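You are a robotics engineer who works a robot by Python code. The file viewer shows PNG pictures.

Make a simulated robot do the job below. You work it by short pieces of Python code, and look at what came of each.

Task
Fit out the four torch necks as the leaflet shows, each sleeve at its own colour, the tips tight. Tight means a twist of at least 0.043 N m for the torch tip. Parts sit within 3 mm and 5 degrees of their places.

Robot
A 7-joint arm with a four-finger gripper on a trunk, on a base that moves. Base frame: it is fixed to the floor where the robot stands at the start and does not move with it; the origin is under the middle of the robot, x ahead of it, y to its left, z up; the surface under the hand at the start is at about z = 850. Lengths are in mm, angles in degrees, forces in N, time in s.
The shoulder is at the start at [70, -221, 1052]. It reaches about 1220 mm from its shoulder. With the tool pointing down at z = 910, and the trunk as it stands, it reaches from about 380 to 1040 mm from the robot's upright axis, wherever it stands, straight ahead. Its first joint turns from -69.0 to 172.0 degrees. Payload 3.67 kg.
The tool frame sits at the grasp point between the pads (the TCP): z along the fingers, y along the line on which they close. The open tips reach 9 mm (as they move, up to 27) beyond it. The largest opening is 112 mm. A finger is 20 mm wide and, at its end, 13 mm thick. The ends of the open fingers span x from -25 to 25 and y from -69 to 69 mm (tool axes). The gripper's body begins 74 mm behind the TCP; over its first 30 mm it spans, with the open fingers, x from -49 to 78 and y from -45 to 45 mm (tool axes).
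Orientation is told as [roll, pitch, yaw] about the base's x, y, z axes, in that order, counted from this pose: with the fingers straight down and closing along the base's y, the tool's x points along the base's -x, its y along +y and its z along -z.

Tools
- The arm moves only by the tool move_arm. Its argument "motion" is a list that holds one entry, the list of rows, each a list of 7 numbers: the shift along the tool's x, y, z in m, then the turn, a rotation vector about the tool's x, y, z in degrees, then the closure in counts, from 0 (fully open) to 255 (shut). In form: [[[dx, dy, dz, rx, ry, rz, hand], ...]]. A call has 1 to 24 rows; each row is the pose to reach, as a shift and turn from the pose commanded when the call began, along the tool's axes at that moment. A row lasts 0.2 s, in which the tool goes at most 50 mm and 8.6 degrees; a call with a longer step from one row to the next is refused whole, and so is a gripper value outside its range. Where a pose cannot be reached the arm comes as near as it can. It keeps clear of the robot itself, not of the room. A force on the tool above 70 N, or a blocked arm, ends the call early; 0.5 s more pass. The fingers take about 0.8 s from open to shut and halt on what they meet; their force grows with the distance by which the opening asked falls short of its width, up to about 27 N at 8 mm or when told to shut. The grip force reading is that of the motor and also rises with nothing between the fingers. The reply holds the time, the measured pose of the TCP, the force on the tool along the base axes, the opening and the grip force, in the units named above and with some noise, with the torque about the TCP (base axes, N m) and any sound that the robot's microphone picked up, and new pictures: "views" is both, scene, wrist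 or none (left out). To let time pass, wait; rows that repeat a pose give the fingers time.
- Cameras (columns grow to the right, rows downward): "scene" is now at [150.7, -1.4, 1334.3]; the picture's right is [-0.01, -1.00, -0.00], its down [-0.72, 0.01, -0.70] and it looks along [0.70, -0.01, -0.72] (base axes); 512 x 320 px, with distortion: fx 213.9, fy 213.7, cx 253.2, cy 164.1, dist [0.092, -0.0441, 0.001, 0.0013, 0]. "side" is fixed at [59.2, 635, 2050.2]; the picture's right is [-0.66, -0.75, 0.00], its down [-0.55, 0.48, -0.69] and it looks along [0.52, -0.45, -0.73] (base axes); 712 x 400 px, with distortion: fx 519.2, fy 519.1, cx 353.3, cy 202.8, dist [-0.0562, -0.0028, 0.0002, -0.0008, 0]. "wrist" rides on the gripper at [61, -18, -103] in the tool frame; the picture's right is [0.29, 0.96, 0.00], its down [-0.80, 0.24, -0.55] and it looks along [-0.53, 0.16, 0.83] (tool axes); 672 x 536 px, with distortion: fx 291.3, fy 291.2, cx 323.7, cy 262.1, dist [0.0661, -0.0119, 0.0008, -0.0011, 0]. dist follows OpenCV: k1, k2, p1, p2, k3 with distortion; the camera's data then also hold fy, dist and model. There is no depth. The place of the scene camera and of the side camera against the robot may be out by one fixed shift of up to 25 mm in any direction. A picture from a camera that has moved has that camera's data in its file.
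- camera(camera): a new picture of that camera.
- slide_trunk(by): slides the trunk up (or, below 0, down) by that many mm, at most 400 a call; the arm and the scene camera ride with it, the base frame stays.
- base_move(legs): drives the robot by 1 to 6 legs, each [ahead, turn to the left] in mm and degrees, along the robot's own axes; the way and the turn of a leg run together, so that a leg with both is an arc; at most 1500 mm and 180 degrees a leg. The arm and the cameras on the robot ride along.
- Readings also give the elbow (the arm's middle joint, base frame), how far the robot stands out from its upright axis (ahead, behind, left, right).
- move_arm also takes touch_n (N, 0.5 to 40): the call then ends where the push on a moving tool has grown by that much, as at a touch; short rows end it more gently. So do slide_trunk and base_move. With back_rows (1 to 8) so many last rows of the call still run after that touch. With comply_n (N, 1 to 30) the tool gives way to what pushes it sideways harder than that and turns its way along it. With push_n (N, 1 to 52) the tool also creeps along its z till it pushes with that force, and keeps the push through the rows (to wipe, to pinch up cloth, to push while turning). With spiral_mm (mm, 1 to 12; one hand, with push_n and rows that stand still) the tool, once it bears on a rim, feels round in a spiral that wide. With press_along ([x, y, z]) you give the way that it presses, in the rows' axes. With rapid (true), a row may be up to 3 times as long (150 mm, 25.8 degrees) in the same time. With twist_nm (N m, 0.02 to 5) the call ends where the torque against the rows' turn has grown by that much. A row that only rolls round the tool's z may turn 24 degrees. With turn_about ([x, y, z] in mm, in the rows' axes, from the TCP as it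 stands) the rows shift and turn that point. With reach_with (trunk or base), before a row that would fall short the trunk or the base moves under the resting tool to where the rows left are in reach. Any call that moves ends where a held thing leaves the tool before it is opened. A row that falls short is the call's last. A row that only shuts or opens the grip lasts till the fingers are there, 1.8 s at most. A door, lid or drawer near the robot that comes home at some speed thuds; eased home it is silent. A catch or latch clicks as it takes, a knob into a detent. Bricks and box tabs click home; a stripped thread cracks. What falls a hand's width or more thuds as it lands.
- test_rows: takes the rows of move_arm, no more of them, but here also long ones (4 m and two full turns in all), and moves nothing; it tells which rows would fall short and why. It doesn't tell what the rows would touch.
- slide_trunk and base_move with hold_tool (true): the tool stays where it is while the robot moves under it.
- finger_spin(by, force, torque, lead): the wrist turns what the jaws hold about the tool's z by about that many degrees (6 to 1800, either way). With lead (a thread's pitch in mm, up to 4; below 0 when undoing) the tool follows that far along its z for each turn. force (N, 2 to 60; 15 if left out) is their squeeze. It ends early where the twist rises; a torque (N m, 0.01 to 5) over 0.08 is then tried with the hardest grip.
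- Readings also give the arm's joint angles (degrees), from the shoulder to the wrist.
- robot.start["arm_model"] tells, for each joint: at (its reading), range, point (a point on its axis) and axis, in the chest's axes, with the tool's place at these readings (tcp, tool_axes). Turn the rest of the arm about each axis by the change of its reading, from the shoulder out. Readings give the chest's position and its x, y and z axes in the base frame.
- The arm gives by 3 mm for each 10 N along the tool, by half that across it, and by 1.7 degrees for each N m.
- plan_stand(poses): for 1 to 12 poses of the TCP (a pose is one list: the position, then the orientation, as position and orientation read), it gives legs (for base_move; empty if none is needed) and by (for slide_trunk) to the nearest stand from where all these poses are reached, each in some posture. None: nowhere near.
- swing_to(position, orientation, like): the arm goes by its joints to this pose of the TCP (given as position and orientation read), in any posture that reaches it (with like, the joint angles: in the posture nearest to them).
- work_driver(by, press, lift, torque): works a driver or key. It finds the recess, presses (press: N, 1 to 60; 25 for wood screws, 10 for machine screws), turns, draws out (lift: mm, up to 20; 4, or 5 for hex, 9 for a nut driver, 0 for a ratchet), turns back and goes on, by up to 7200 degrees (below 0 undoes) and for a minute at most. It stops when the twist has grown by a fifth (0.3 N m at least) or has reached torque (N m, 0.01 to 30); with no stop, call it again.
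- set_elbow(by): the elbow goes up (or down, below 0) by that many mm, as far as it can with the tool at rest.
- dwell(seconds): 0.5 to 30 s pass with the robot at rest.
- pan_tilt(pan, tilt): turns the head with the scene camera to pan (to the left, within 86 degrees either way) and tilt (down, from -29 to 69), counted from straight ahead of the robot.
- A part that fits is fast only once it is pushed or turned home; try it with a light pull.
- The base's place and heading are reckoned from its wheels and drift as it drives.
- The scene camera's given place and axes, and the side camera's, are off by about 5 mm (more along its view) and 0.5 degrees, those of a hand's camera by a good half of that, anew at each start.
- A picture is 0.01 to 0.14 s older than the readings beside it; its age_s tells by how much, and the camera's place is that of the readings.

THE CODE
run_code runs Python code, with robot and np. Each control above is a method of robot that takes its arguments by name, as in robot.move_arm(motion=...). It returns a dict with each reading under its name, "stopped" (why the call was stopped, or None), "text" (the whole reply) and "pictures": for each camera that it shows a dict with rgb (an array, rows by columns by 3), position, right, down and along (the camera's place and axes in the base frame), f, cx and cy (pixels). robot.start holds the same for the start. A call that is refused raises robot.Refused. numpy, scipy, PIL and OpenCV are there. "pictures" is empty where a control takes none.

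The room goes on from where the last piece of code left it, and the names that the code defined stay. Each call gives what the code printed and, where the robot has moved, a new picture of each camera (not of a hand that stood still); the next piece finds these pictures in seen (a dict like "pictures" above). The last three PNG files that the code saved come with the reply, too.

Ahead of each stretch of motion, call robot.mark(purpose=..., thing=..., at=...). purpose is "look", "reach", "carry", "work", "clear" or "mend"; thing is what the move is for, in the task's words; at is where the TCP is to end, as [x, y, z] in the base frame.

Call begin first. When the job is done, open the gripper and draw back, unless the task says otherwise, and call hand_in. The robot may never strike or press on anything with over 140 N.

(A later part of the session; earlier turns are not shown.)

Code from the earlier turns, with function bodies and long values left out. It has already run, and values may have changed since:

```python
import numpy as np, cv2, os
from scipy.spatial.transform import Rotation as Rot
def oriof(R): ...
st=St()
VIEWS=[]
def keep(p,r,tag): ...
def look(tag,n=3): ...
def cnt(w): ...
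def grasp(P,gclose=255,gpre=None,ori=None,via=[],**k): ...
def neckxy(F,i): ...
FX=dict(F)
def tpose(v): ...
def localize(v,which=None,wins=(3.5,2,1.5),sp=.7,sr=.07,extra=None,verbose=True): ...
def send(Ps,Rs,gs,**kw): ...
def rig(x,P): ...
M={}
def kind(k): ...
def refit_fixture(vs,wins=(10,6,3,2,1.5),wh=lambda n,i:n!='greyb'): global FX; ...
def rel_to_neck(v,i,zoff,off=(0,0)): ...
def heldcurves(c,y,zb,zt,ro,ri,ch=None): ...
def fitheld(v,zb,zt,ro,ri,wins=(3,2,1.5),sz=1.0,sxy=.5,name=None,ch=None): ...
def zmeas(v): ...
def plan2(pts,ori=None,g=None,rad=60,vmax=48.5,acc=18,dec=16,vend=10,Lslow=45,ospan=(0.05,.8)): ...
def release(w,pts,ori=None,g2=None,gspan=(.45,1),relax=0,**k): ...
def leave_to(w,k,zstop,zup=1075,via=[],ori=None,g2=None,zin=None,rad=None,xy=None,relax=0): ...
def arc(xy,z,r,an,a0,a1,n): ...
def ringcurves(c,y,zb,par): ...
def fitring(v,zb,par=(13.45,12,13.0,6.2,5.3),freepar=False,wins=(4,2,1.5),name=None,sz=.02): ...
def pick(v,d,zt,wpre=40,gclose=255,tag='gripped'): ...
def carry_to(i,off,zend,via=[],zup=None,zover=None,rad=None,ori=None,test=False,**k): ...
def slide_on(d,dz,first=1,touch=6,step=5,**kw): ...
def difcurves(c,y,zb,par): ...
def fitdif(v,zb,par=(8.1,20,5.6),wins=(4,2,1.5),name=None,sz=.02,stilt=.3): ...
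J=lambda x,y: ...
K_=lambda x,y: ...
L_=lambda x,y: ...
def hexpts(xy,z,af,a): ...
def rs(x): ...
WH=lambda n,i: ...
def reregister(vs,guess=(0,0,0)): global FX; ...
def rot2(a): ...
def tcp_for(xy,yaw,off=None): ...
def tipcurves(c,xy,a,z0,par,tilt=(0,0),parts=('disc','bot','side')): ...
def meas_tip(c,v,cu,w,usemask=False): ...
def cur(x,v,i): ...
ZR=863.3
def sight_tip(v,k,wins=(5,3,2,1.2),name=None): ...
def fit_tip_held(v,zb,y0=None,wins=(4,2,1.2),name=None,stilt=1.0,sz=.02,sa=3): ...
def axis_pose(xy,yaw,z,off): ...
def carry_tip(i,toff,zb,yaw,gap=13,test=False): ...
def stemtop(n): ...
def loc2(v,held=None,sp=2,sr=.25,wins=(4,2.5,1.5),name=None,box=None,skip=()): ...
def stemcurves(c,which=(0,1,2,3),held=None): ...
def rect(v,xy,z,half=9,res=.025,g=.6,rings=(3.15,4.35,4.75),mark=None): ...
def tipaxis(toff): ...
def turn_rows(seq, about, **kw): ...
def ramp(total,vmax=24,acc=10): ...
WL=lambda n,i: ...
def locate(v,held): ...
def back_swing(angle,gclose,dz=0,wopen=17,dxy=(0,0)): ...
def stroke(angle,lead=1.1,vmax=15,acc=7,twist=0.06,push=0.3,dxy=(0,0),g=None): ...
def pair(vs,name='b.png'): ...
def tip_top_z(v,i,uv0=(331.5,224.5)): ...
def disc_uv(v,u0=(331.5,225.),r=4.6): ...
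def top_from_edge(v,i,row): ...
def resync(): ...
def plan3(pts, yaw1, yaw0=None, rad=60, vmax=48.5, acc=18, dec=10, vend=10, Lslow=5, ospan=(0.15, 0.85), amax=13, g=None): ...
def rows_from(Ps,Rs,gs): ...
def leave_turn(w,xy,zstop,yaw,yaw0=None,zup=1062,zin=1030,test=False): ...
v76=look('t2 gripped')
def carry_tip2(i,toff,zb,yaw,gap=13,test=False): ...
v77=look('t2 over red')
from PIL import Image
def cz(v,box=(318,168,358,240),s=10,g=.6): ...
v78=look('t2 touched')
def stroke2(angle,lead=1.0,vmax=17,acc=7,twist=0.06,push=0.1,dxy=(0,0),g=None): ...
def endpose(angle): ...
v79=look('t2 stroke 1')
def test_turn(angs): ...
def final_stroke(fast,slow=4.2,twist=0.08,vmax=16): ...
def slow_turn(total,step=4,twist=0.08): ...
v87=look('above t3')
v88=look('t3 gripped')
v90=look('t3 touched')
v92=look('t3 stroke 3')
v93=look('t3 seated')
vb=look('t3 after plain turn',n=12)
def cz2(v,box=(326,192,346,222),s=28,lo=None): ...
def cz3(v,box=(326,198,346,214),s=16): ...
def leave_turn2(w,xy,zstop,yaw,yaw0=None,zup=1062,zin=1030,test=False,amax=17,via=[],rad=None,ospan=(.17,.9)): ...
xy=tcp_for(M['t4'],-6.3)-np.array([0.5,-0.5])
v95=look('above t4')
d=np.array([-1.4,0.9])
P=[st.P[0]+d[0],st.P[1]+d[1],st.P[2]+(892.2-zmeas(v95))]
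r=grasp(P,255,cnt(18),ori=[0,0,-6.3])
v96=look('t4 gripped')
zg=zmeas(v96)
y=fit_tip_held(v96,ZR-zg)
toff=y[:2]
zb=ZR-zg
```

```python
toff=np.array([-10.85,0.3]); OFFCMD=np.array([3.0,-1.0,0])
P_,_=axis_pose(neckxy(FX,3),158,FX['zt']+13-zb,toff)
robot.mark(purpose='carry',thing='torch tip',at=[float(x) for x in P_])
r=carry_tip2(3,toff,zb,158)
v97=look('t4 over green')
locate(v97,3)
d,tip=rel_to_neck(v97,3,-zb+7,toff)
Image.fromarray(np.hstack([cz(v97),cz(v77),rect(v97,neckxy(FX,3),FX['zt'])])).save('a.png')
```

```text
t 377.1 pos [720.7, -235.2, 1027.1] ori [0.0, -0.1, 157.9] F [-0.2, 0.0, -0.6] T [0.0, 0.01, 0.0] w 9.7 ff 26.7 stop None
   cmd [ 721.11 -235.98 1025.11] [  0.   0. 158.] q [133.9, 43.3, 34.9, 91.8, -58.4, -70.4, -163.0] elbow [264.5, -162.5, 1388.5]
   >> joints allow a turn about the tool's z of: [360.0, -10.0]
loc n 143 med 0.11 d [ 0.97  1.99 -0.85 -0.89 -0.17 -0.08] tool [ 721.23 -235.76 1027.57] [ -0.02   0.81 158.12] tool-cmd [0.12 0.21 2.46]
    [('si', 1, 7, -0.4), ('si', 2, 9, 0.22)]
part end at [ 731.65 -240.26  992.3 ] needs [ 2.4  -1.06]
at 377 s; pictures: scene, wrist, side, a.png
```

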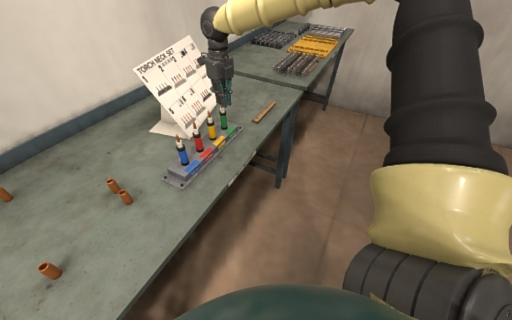

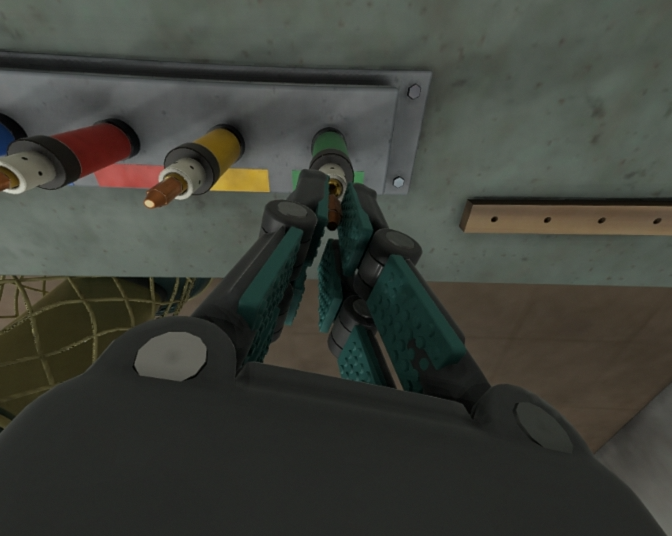

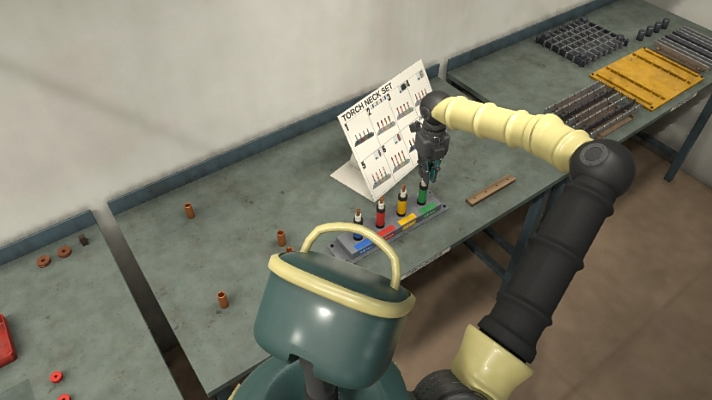

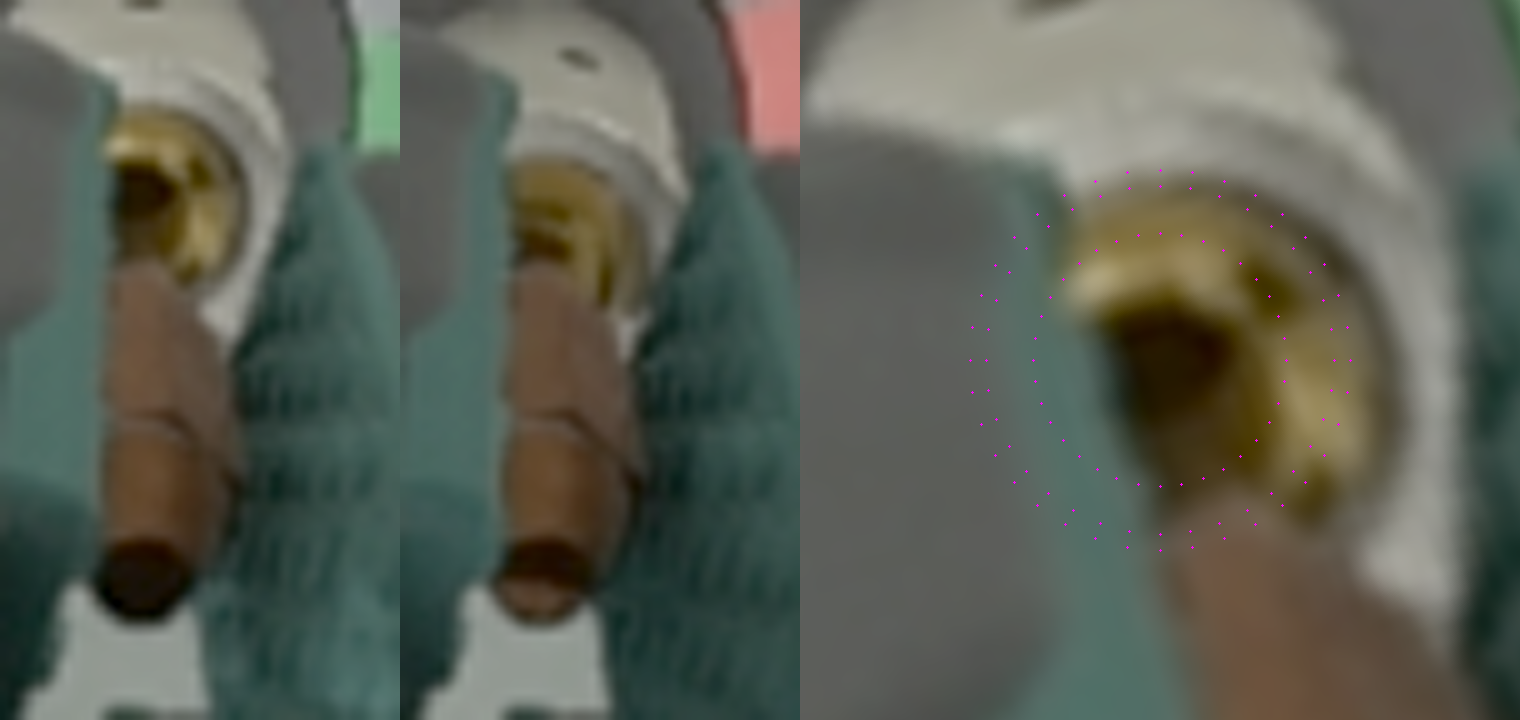

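```python
def grabm(n=8):
    ims=[];ps=[]
    for i in range(n):
        p=robot.camera(camera='wrist')['pictures']['wrist']; ims.append(p['rgb'].astype(np.float32)); ps.append(p)
    q=dict(ps[-1]); q['rgb']=np.clip(np.mean(ims,0)+0.5,0,255).astype(np.uint8)
    print('pose spread',np.std([p['position'] for p in ps],0),np.degrees(np.std([p['along'] for p in ps],0)))
    q['position']=np.mean([p['position'] for p in ps],0)
    Rm=Rot.from_matrix([np.array([p['right'],p['down'],p['along']]) for p in ps]).mean().as_matrix(); q['right'],q['down'],q['along']=Rm
    return q
v98=keep(grabm(8),st.last,'t4 over green b')
print(tpose(v98)[0],oriof(tpose(v98)[1]))
ims=[rect(v98,neckxy(FX,3),FX['zt'],res=.04)]
localize(v98,sp=2,sr=.08,which=WL,wins=(9,6,3,2)); ims.append(rect(v98,neckxy(FX,3),FX['zt'],res=.04))
loc2(v98,held=3,sr=.08,name='b.png',box=(0,40,440,240)); ims.append(rect(v98,neckxy(FX,3),FX['zt'],res=.04))
d,tip=rel_to_neck(v98,3,-zb+7,toff)
Image.fromarray(np.hstack(ims)).save('a.png')
```

```text
pose spread [0. 0. 0.] [0. 0. 0.]
[ 720.92 -234.39 1026.74] [  0.06  -0.1  158.09]
loc n 114 med 0.1 d [ 1.77 -1.45 -1.31 -0.13  0.01 -0.  ] tool [ 722.92 -236.32 1026.88] [  0.01   0.02 158.08] tool-cmd [ 1.81 -0.34  1.77]
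loc n 133 med 0.1 d [ 1.71  0.75 -0.63 -0.65 -0.01 -0.01] tool [ 721.66 -236.19 1026.96] [ -0.12   0.53 158.09] tool-cmd [ 0.56 -0.22  1.85]
    [('si', 2, 9, -0.23)]
part end at [ 731.95 -240.57  991.63] needs [ 2.11 -0.75]
at 377 s; pictures: b.png, a.png
```

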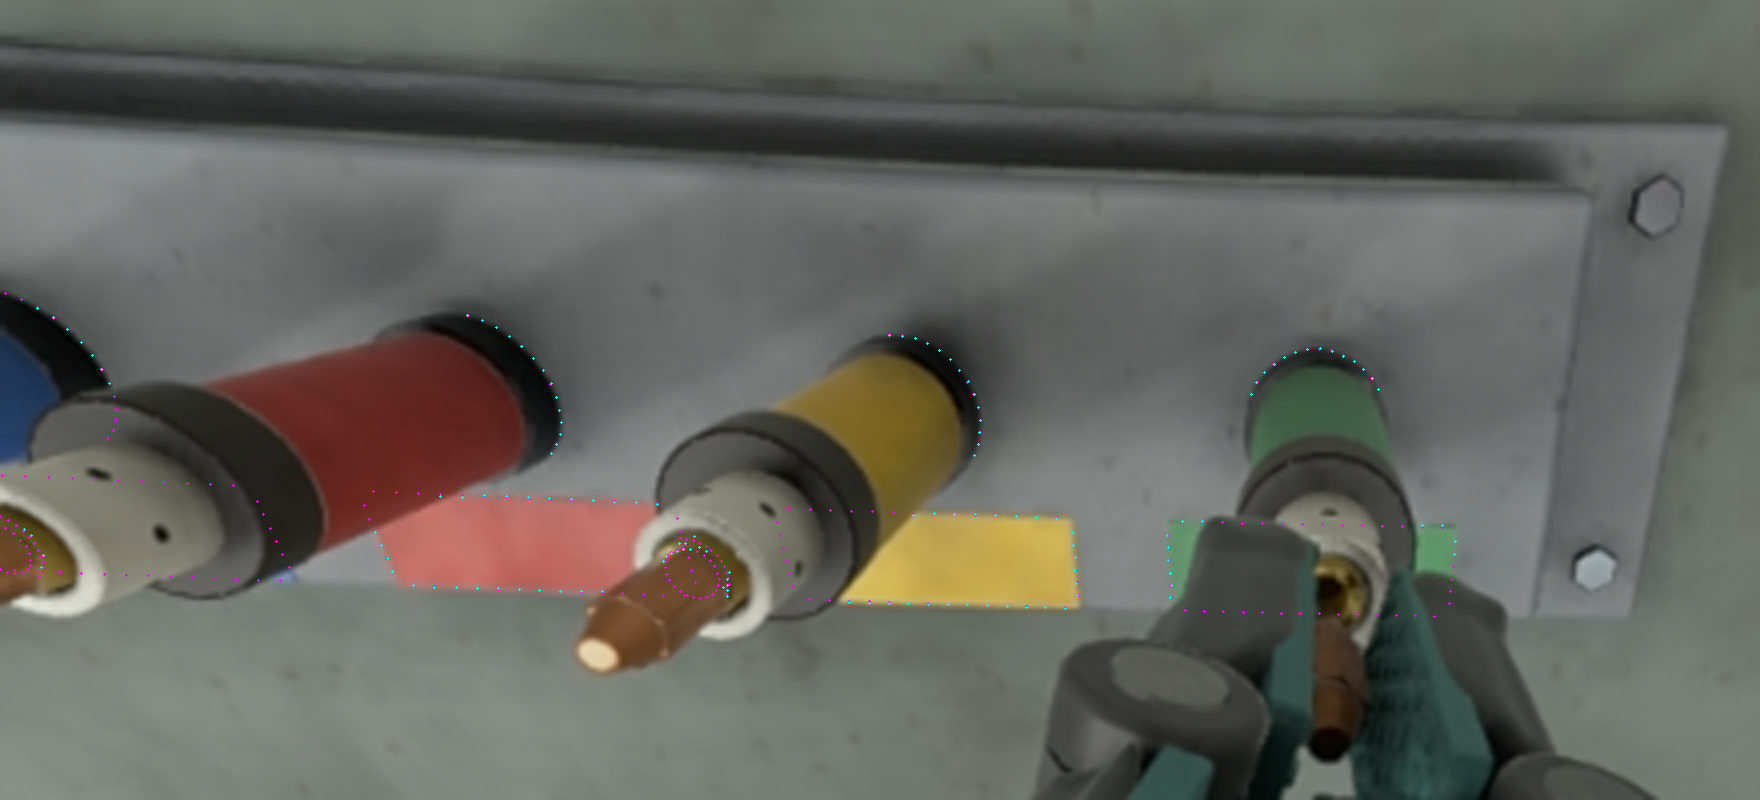

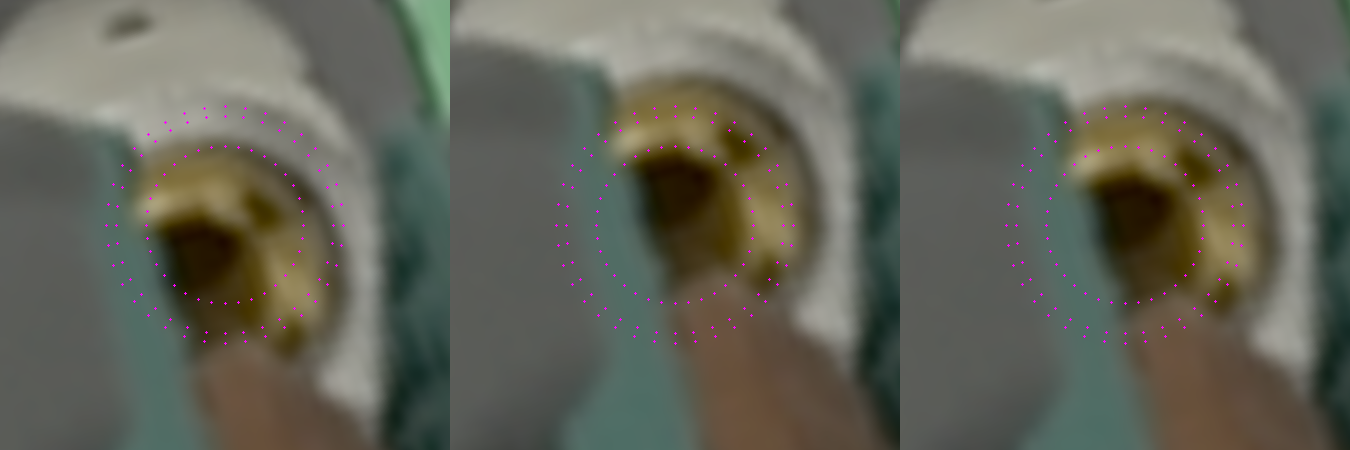

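```python
v98.pop('d'); localize(v98,sp=2,sr=.08,which=WL,wins=(9,6,3,2)); d,tip=rel_to_neck(v98,3,-zb+7,toff)
loc2(v98,held=3,sr=.08,skip=(0,1,2)); d2,tip=rel_to_neck(v98,3,-zb+7,toff)
Image.fromarray(np.hstack([rect(v98,neckxy(FX,3),FX['zt']),rect(v77,neckxy(FX,1),FX['zt'])])).save('a.png')
```

```text
loc n 114 med 0.1 d [ 1.77 -1.45 -1.31 -0.13  0.01 -0.  ] tool [ 722.92 -236.32 1026.88] [  0.01   0.02 158.08] tool-cmd [ 1.81 -0.34  1.77]
part end at [ 732.88 -240.66  991.46] needs [ 1.17 -0.66]
loc n 112 med 0.1 d [ 1.79  0.57 -0.61 -0.61  0.01  0.  ] tool [ 721.73 -236.23 1026.88] [ -0.13   0.49 158.08] tool-cmd [ 0.62 -0.26  1.77]
    []
part end at [ 731.99 -240.6   991.55] needs [ 2.06 -0.72]
at 377 s; pictures: a.png
```

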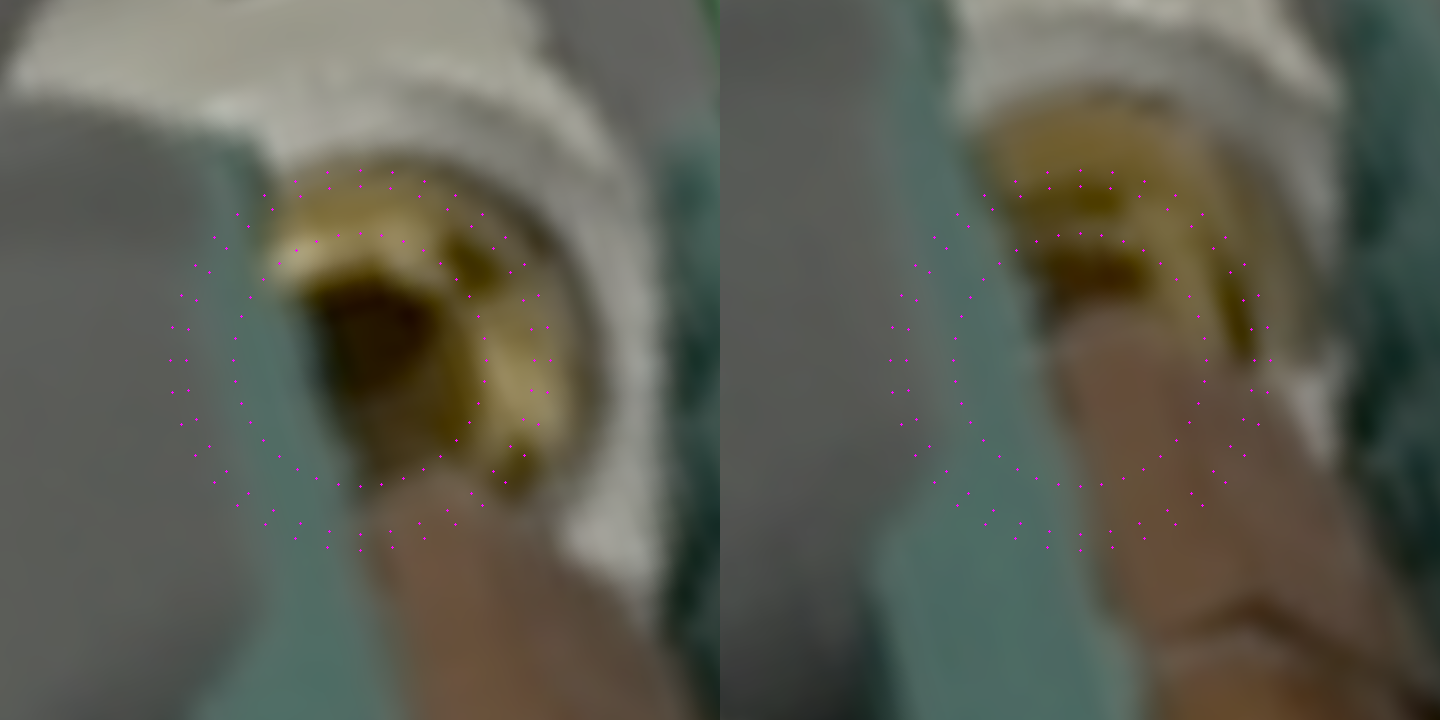

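```python
def locate1(v): 
    v.pop('d',None); localize(v,sp=2,sr=.08,which=WL,wins=(9,6,3,2))
d=np.array([1.25,-0.7])
robot.mark(purpose='carry',thing='torch tip',at=[float(st.P[0]+d[0]),float(st.P[1]+d[1]),1015.])
r=slide_on(d,16,first=1.5,touch=3.5,step=2.5)
v99=look('t4 touched'); locate1(v99); d2,tip=rel_to_neck(v99,3,-zb,toff)
Image.fromarray(np.hstack([cz(v99),cz(v78),cz(v90)])).save('a.png')
```

```text
t 378.9 pos [722.9, -236.4, 1017.0] ori [0.1, -0.1, 157.8] F [-2.5, -2.4, 0.2] T [-0.06, 0.0, 0.01] w 9.7 ff 26.9 stop stopped in row 7: the force on the tool changed by as much as was asked; the commanded pose now lies on the row's line, as far along as the tool got
   cmd [ 722.36 -236.68 1017.  ] [  0.   0. 158.] q [133.2, 43.1, 34.6, 91.8, -58.7, -69.5, -162.9] elbow [272.8, -163.9, 1388.9]
   >> joints allow a turn about the tool's z of: [360.0, -10.0]
   >> stopped in row 7: the force on the tool changed by as much as was asked; the commanded pose now lies on the row's line, as far along as the tool got
loc n 107 med 0.1 d [ 0.81 -1.18 -0.21 -0.06  0.02  0.07] tool [ 724.   -237.16 1016.  ] [  0.1    0.07 157.99] tool-cmd [ 1.64 -0.49 -1.  ]
part end at [ 733.96 -241.56  987.58] needs [0.1  0.24]
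at 379 s; pictures: scene, wrist, side, a.png
```

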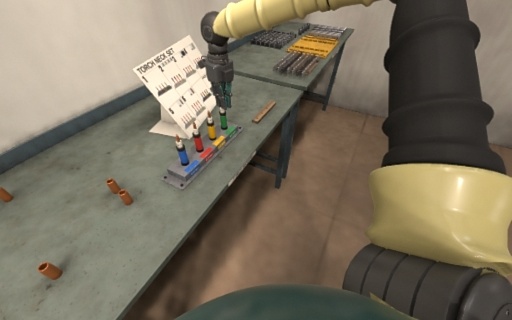

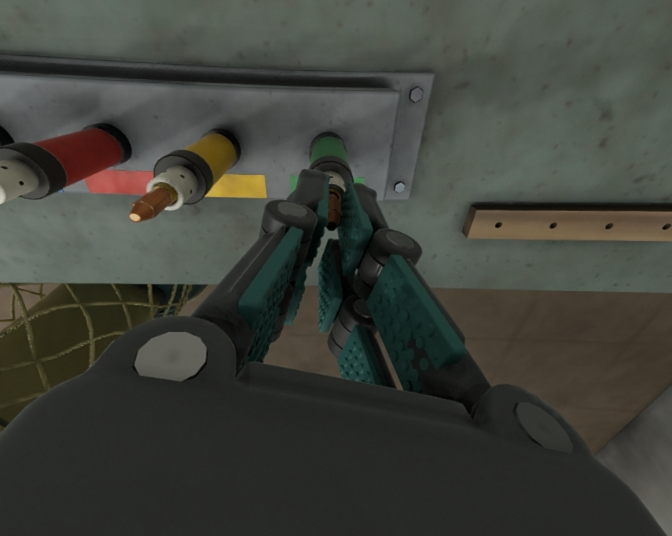

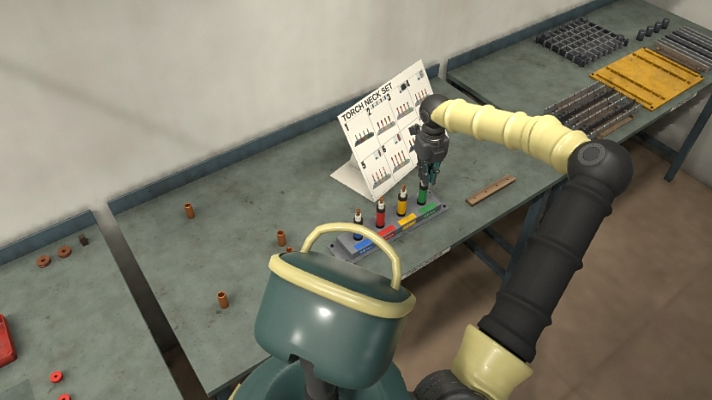

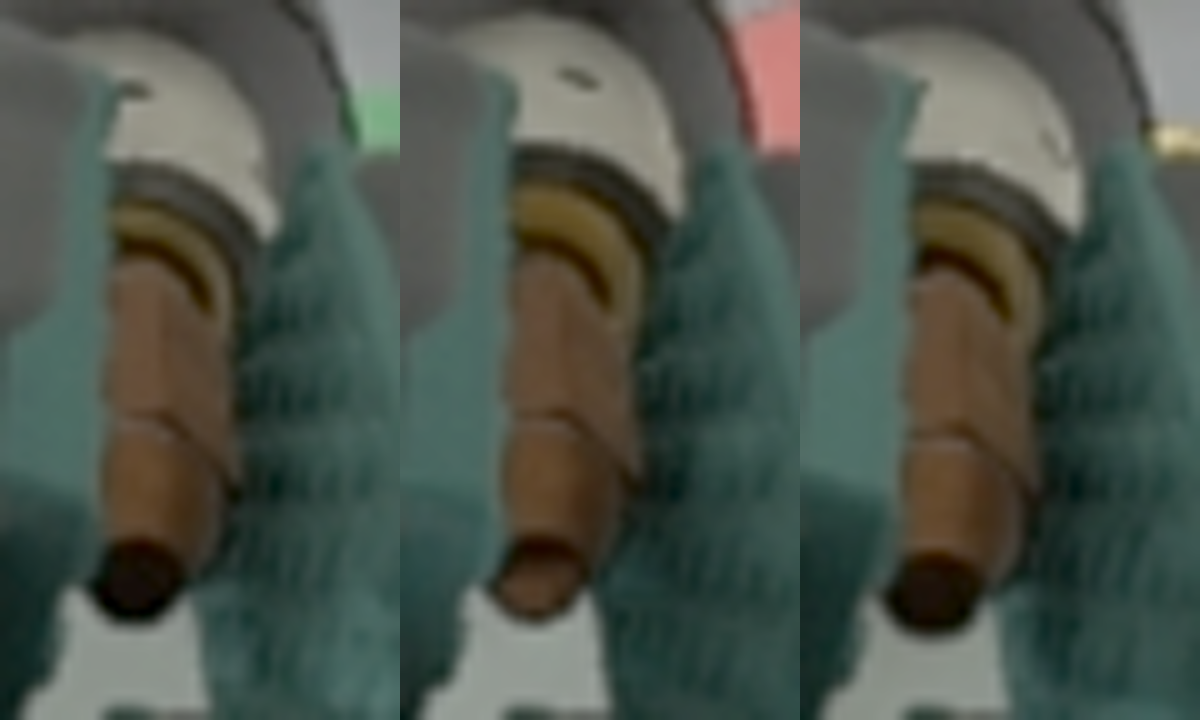

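```python
AB=np.array([11.6,0.35,0.])
robot.mark(purpose='work',thing='torch tip',at=endpose(368))
r=stroke2(368,lead=1.0,push=1.5,vmax=18,dxy=(-0.1,0.2))
TURN=st.turned
v100=look('t4 stroke 1'); locate1(v100); d2,tip=rel_to_neck(v100,3,-zb,toff)
Image.fromarray(np.hstack([cz(v100),cz(v99),cz(v79)])).save('a.png')
```

```text
t 383.8 pos [723.5, -234.8, 1015.4] ori [0.0, -0.1, 150.0] F [-2.4, -3.3, -1.1] T [-0.01, 0.04, -0.04] w 9.7 ff 26.5 stop None
   cmd [ 722.94 -235.39 1014.48] [  0.   0. 150.] q [133.3, -13.7, -34.1, 91.8, 39.8, -57.8, 136.5] elbow [582.0, 162.3, 1470.1]
   >> joints allow a turn about the tool's z of: [40.0, -360.0]
   torque about the tip 0.007 force in tool axes [-0.43  4.06  1.1 ]
loc n 112 med 0.1 d [ 1.02 -0.79 -0.74 -0.03  0.03  0.19] tool [ 724.72 -236.05 1014.99] [ -0.03  -0.1  150.23] tool-cmd [ 1.77 -0.66  0.52]
part end at [ 733.95 -241.67  986.55] needs [0.1  0.35]
at 384 s; pictures: scene, wrist, side, a.png
```

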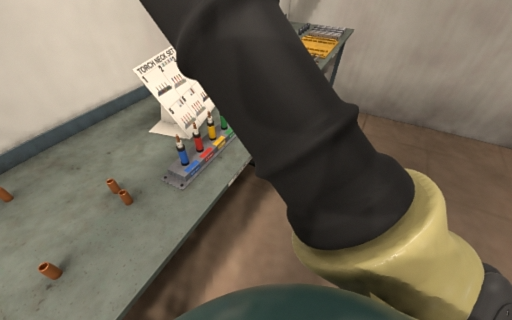

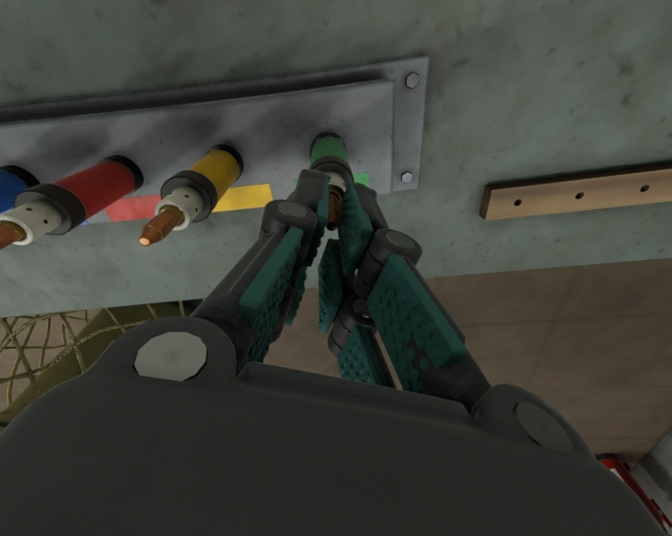

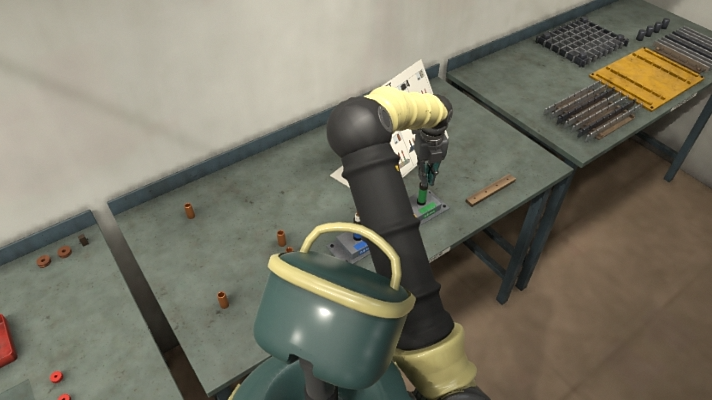

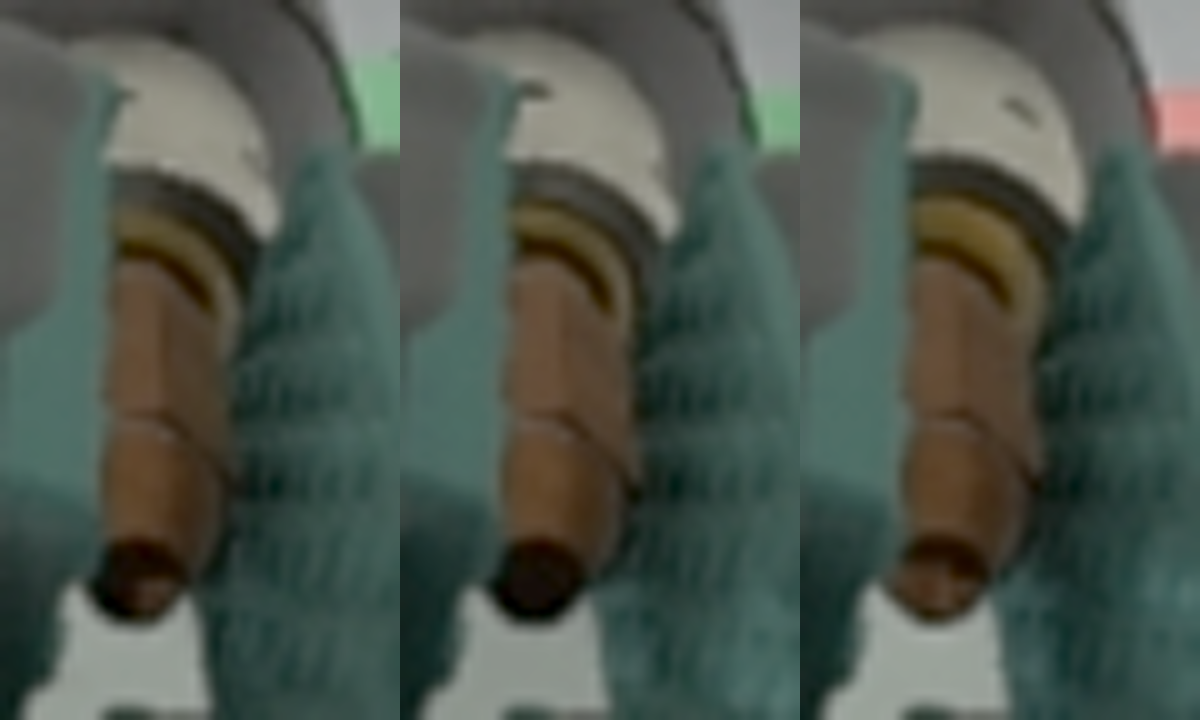

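```python
robot.mark(purpose='work',thing='torch tip',at=endpose(0))
for k in range(2):
    r=back_swing(360,255,dz=-1.0,dxy=(-0.05,0.4) if k==0 else (0,0))
    if r['stopped']: break
    r=stroke2(360,lead=1.0,push=0.1,vmax=18); TURN+=st.turned
    if r['stopped']: break
v101=look('t4 stroke 3'); locate1(v101); d2,tip=rel_to_neck(v101,3,-zb,toff); print(TURN)
Image.fromarray(np.hstack([cz(v101),cz(v100),cz(v92)])).save('a.png')
```

```text
t 388.6 pos [723.2, -234.8, 1015.2] ori [-0.1, 0.1, 150.4] F [-1.0, 2.6, 0.3] T [0.05, 0.01, 0.05] w 9.7 ff 26.8 stop None
   cmd [ 722.7  -235.71 1015.48] [  0.   0. 150.] q [133.6, 42.6, 33.5, 92.0, -57.9, -68.5, -155.6] elbow [273.2, -161.6, 1391.8]
   >> mean force: [-0.32, 1.38, 0.22]
   >> joints allow a turn about the tool's z of: [360.0, -20.0]
   torque about the tip 0.03 force in tool axes [-2.17 -1.75 -0.3 ]
t 393.6 pos [722.8, -234.3, 1012.6] ori [-0.1, -0.1, 149.8] F [-3.6, 1.8, -0.4] T [0.01, 0.08, -0.01] w 9.7 ff 27.5 stop None
   cmd [ 722.7  -235.71 1014.38] [  0.   0. 150.] q [133.5, -13.2, -33.5, 91.8, 39.1, -57.5, 137.1] elbow [580.1, 157.8, 1469.7]
   >> joints allow a turn about the tool's z of: [40.0, -360.0]
   torque about the tip -0.006 force in tool axes [-4.02  0.24  0.4 ]
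t 398.1 pos [724.1, -235.1, 1015.0] ori [-0.1, -0.1, 150.0] F [0.0, -0.3, 0.4] T [0.0, -0.04, 0.02] w 9.7 ff 26.9 stop None
   cmd [ 722.7  -235.71 1015.38] [  0.   0. 150.] q [133.4, 42.6, 34.0, 91.8, -58.0, -69.1, -155.3] elbow [274.6, -162.7, 1392.3]
   >> mean force: [0.09, -0.15, -0.16]
   >> joints allow a turn about the tool's z of: [360.0, -20.0]
   torque about the tip 0.023 force in tool axes [ 0.15  0.26 -0.4 ]
t 403.0 pos [722.5, -236.4, 1014.5] ori [-0.1, 0.3, 150.3] F [-2.0, -1.5, 0.3] T [-0.03, 0.08, -0.03] w 9.7 ff 26.9 stop None
   cmd [ 722.7  -235.71 1014.28] [  0.   0. 150.] q [133.8, -13.1, -33.3, 92.1, 39.0, -57.0, 136.6] elbow [576.5, 160.9, 1472.0]
   >> joints allow a turn about the tool's z of: [40.0, -360.0]
   torque about the tip -0.003 force in tool axes [-0.98  2.3  -0.3 ]
loc n 108 med 0.1 d [ 0.85 -1.9  -0.73 -0.04 -0.03  0.16] tool [ 724.68 -236.13 1014.39] [ -0.04   0.26 150.45] tool-cmd [ 1.98 -0.42  0.11]
part end at [ 734.09 -241.79  986.01] needs [-0.03  0.47]
1088.0000000000002
at 403 s; pictures: scene, wrist, side, a.png
```

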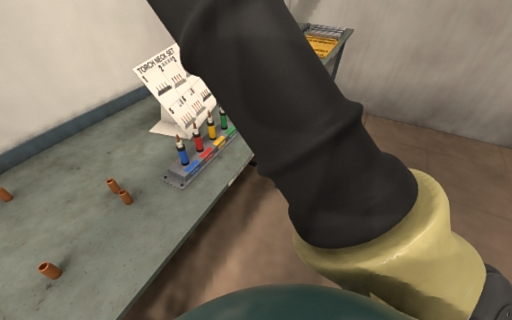

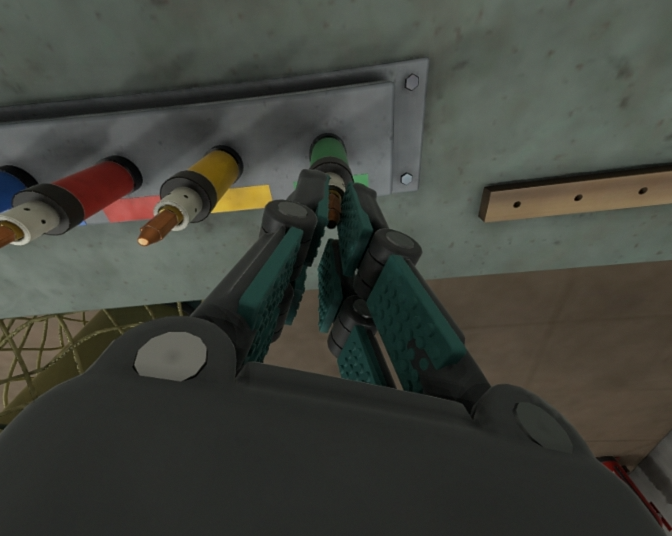

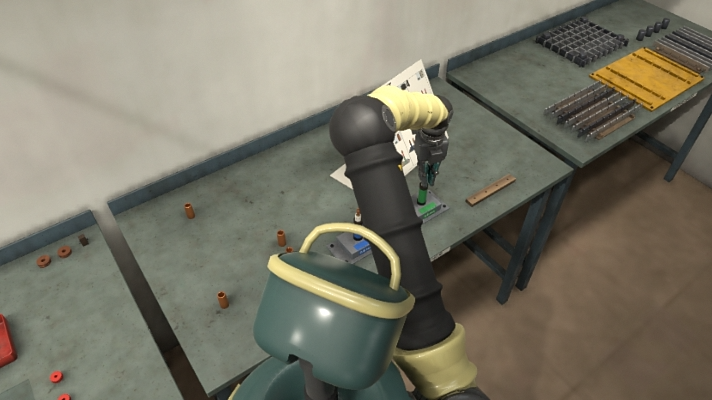

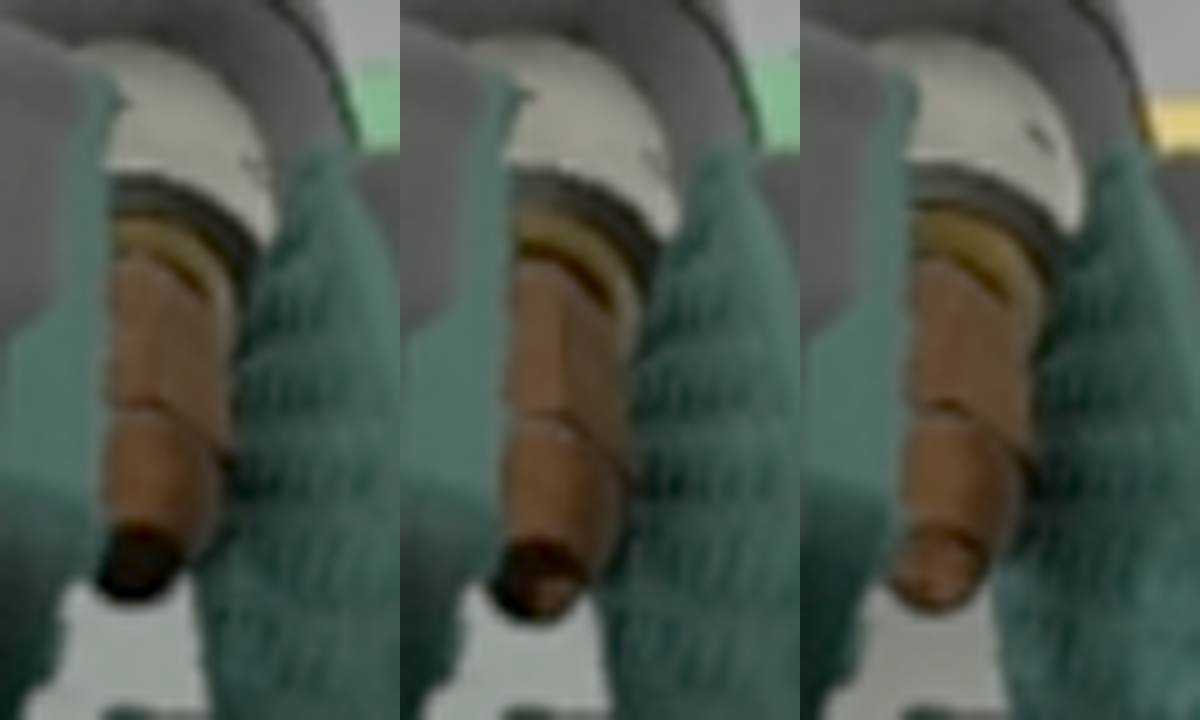

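```python
robot.mark(purpose='work',thing='torch tip',at=endpose(5))
r=back_swing(364,255,dz=-1.1)
assert not r['stopped']
r=final_stroke(345,slow=6,twist=0.06,vmax=21); TURN+=st.turned; print(TURN)
if r['stopped']: resync()
v102=look('t4 seated'); locate1(v102); d2,tip=rel_to_neck(v102,3,-zb,toff)
Image.fromarray(np.hstack([cz(v102),cz(v101),cz(v93)])).save('a.png')
```

```text
t 407.8 pos [724.4, -236.3, 1014.4] ori [-0.2, 0.2, 154.4] F [1.0, 0.2, 0.7] T [0.02, -0.02, 0.04] w 9.7 ff 26.3 stop None
   cmd [ 722.3  -236.42 1015.38] [  0.   0. 154.] q [133.2, 43.3, 34.6, 92.0, -58.6, -69.2, -159.4] elbow [269.3, -164.9, 1388.9]
   >> mean force: [0.66, 0.58, -0.12]
   >> joints allow a turn about the tool's z of: [360.0, -10.0]
   torque about the tip 0.033 force in tool axes [ 0.81 -0.62 -0.7 ]
turned 368.2
t 413.1 pos [723.1, -233.8, 1013.2] ori [-0.1, 0.1, 145.8] F [-0.6, 0.2, 0.9] T [-0.02, 0.06, -0.05] w 9.7 ff 26.9 stop stopped in row 24: the torque grew by the amount asked; the commanded pose is now the measured one
   cmd [ 723.17 -235.01 1014.24] [  0.    0.  145.8] q [133.6, -13.3, -33.5, 92.0, 39.2, -57.3, 141.2] elbow [580.1, 161.5, 1469.1]
   >> joints allow a turn about the tool's z of: [30.0, -360.0]
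   >> stopped in row 24: the torque grew by the amount asked; the commanded pose is now the measured one
   torque about the tip -0.048 force in tool axes [-0.61  0.17 -0.9 ]
1456.19990856759
loc n 96 med 0.1 d [ 0.76  0.01 -1.09 -0.04  0.05  0.  ] tool [ 725.23 -235.28 1013.79] [ -0.01   0.13 145.77] tool-cmd [ 2.13 -1.48  0.59]
part end at [ 734.09 -241.66  985.38] needs [-0.03  0.34]
at 413 s; pictures: scene, wrist, side, a.png
```

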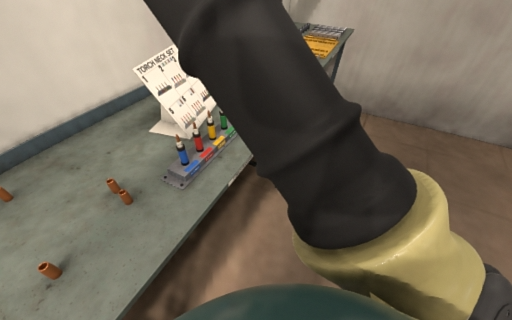

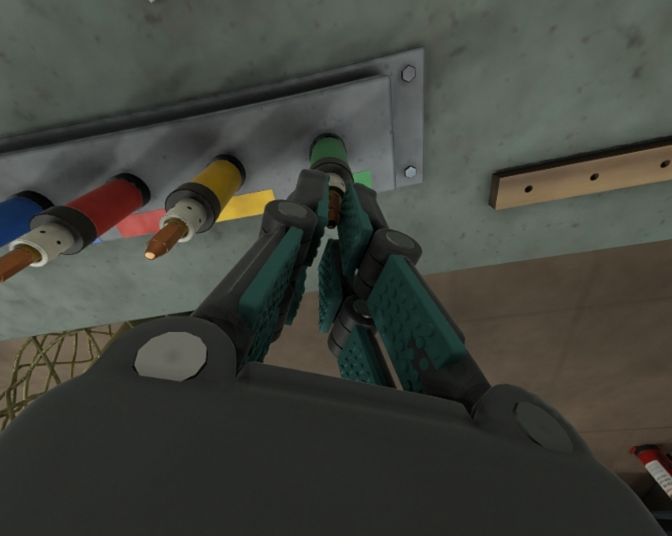

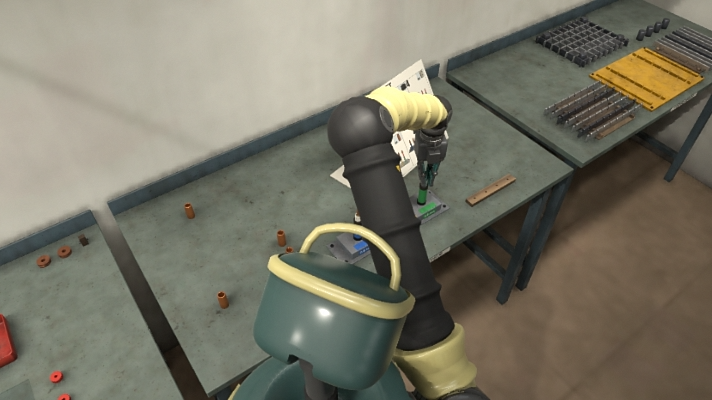

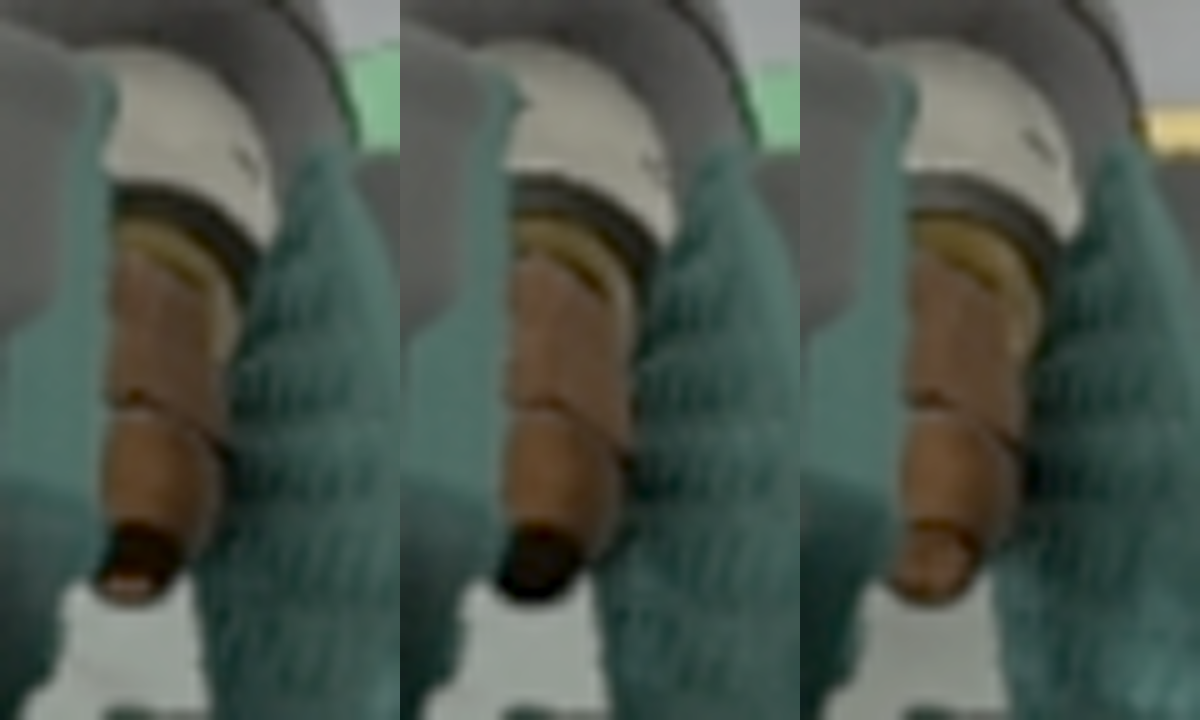

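```python
robot.mark(purpose='work',thing='torch tip',at=endpose(12))
r=turn_rows([(a,a/360,255) for a in (3,6,9,12)],AB)
v103=look('t4 tight',n=6)
Image.fromarray(np.hstack([cz3(v101),cz3(v102),cz3(v103),cz3(vb)])).save('a.png')
```

```text
t 414.2 pos [724.9, -233.4, 1013.4] ori [0.0, -0.2, 134.2] F [-1.7, 0.5, 0.5] T [0.01, 0.02, 0.09] w 9.7 ff 26.7 stop None
   cmd [ 724.72 -231.99 1013.17] [ -0.12   0.08 133.8 ] q [132.5, -14.9, -35.6, 91.8, 41.8, -58.9, 151.2] elbow [590.0, 171.0, 1461.4]
   >> joints allow a turn about the tool's z of: [20.0, -360.0]
   torque about the tip 0.101 force in tool axes [-1.54  0.88 -0.5 ]
at 414 s; pictures: scene, wrist, side, a.png
```

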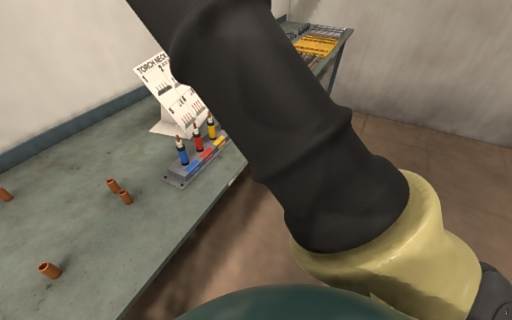

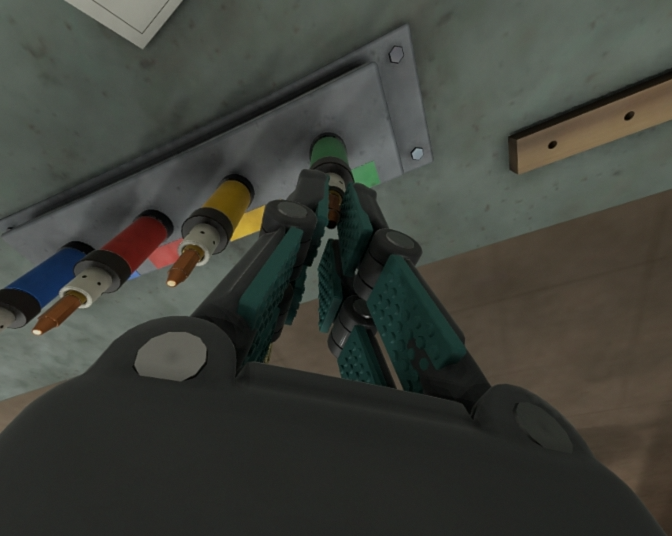

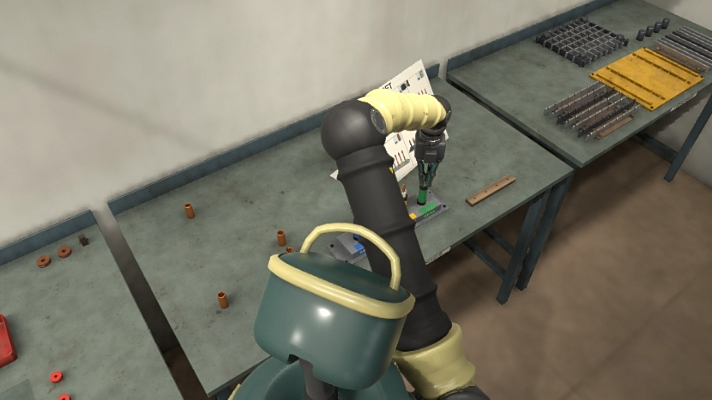

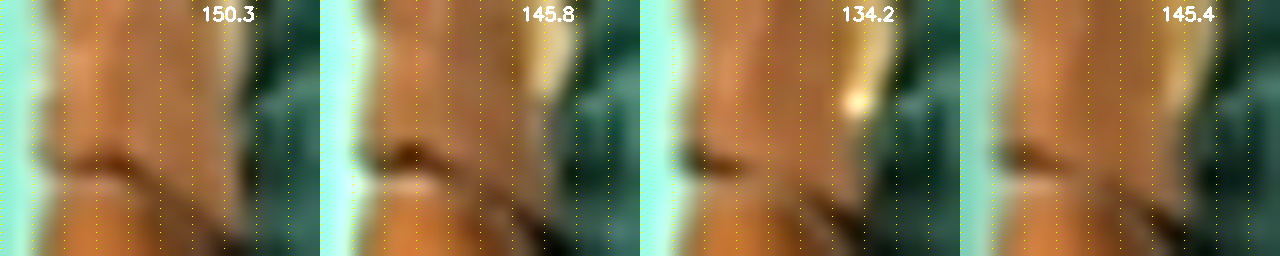

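```python
for k in ('n1','n2','n3','n4'): print(k,M[k])
def stand(poses):
    r=robot.plan_stand(poses=[[float(x) for x in p] for p in poses]); print(r['text'])
for k in ('n1','n2','n3','n4'):
    for yw in (0,-30,30):
        print(k,yw,end=' '); stand([[*M[k][:2],900,0,0,yw],[*M[k][:2],1000,0,0,yw]])
allp=[[*M[k][:2],900,0,0,0] for k in ('n1','n2','n3','n4')]+[[*neckxy(FX,i),1075,0,0,0] for i in (0,3)]+[[*neckxy(FX,i),1005,0,0,0] for i in (0,3)]
stand(allp)
```

```text
n1 [842.44 403.62]
n2 [841.3  181.14]
n3 [908.55 163.11]
n4 [1185.95  307.58]
n1 0 legs: []
by: 0.0
n1 -30 legs: []
by: 0.0
n1 30 legs: []
by: 0.0
n2 0 legs: []
by: 0.0
n2 -30 legs: []
by: 0.0
n2 30 legs: []
by: 0.0
n3 0 legs: []
by: 0.0
n3 -30 legs: []
by: 0.0
n3 30 legs: []
by: 0.0
n4 0 legs: [[0.0, 63.4], [167.7, 0.0], [0.0, -48.4]]
by: 0.0
n4 -30 legs: [[0.0, 63.4], [167.7, 0.0], [0.0, -48.4]]
by: 0.0
n4 30 legs: [[0.0, 63.4], [167.7, 0.0], [0.0, -48.4]]
by: 0.0
legs: [[0.0, 45.0], [106.1, 0.0], [0.0, -30.0]]
by: 0.0
at 414 s; pictures: scene, wrist, side
```

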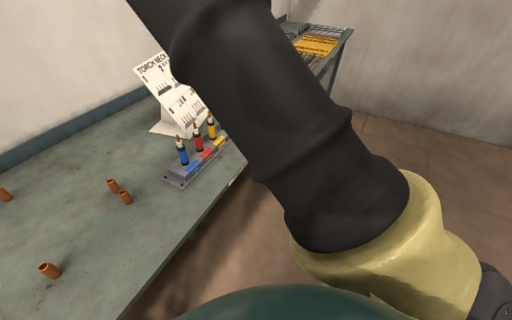

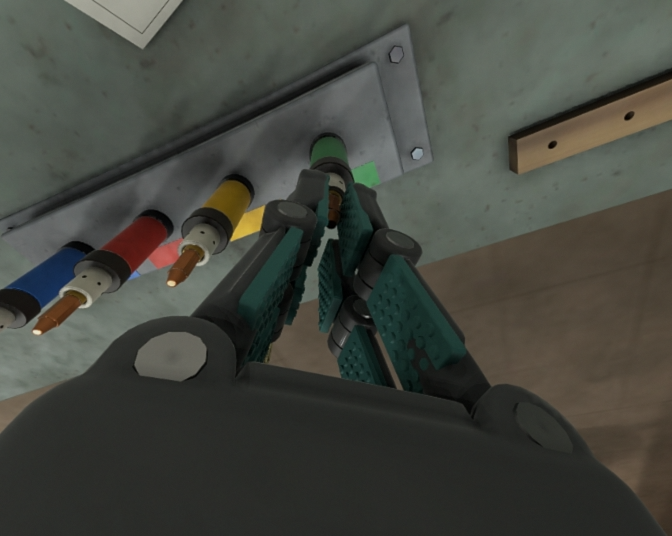

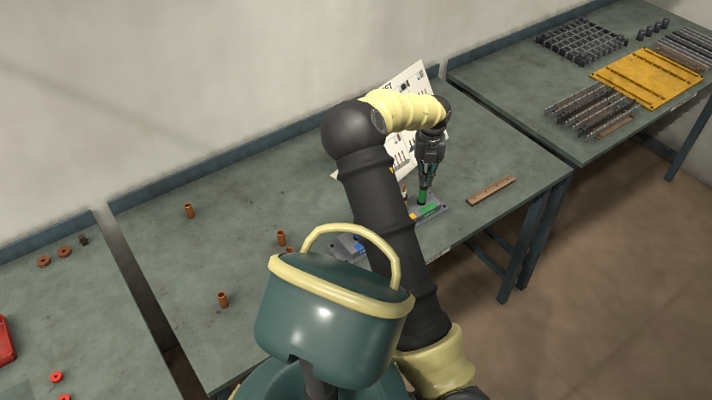

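```python
B=np.array(st.last['robot x, y, heading'][:2])
def unturn(xy,D): return B+rot2(-D)@(np.array(xy[:2])-B)
for D in (12,18,24,30,36):
    ps=[[*unturn(M[k],D),z,0,0,-D] for k in ('n1','n2','n4') for z in (900,1000)]+[[*unturn(neckxy(FX,i),D),z,0,0,-D] for i in (0,3) for z in (1005,1085)]
    print(D,end=' '); stand(ps)
    h=-32.6+D; print('   green lateral',(rot2(-h)@(neckxy(FX,3)-B)).round())
```

```text
12 legs: [[150.0, 0.0]]
by: 0.0
   green lateral [ 707. -539.]
18 legs: [[150.0, 0.0]]
by: 0.0
   green lateral [ 646. -610.]
24 legs: [[0.0, 45.0], [106.1, 0.0], [0.0, -45.0]]
by: 0.0
   green lateral [ 579. -675.]
30 legs: [[75.0, 0.0]]
by: 0.0
   green lateral [ 505. -731.]
36 legs: [[75.0, 0.0]]
by: 0.0
   green lateral [ 426. -780.]
at 414 s; pictures: scene, wrist, side
```

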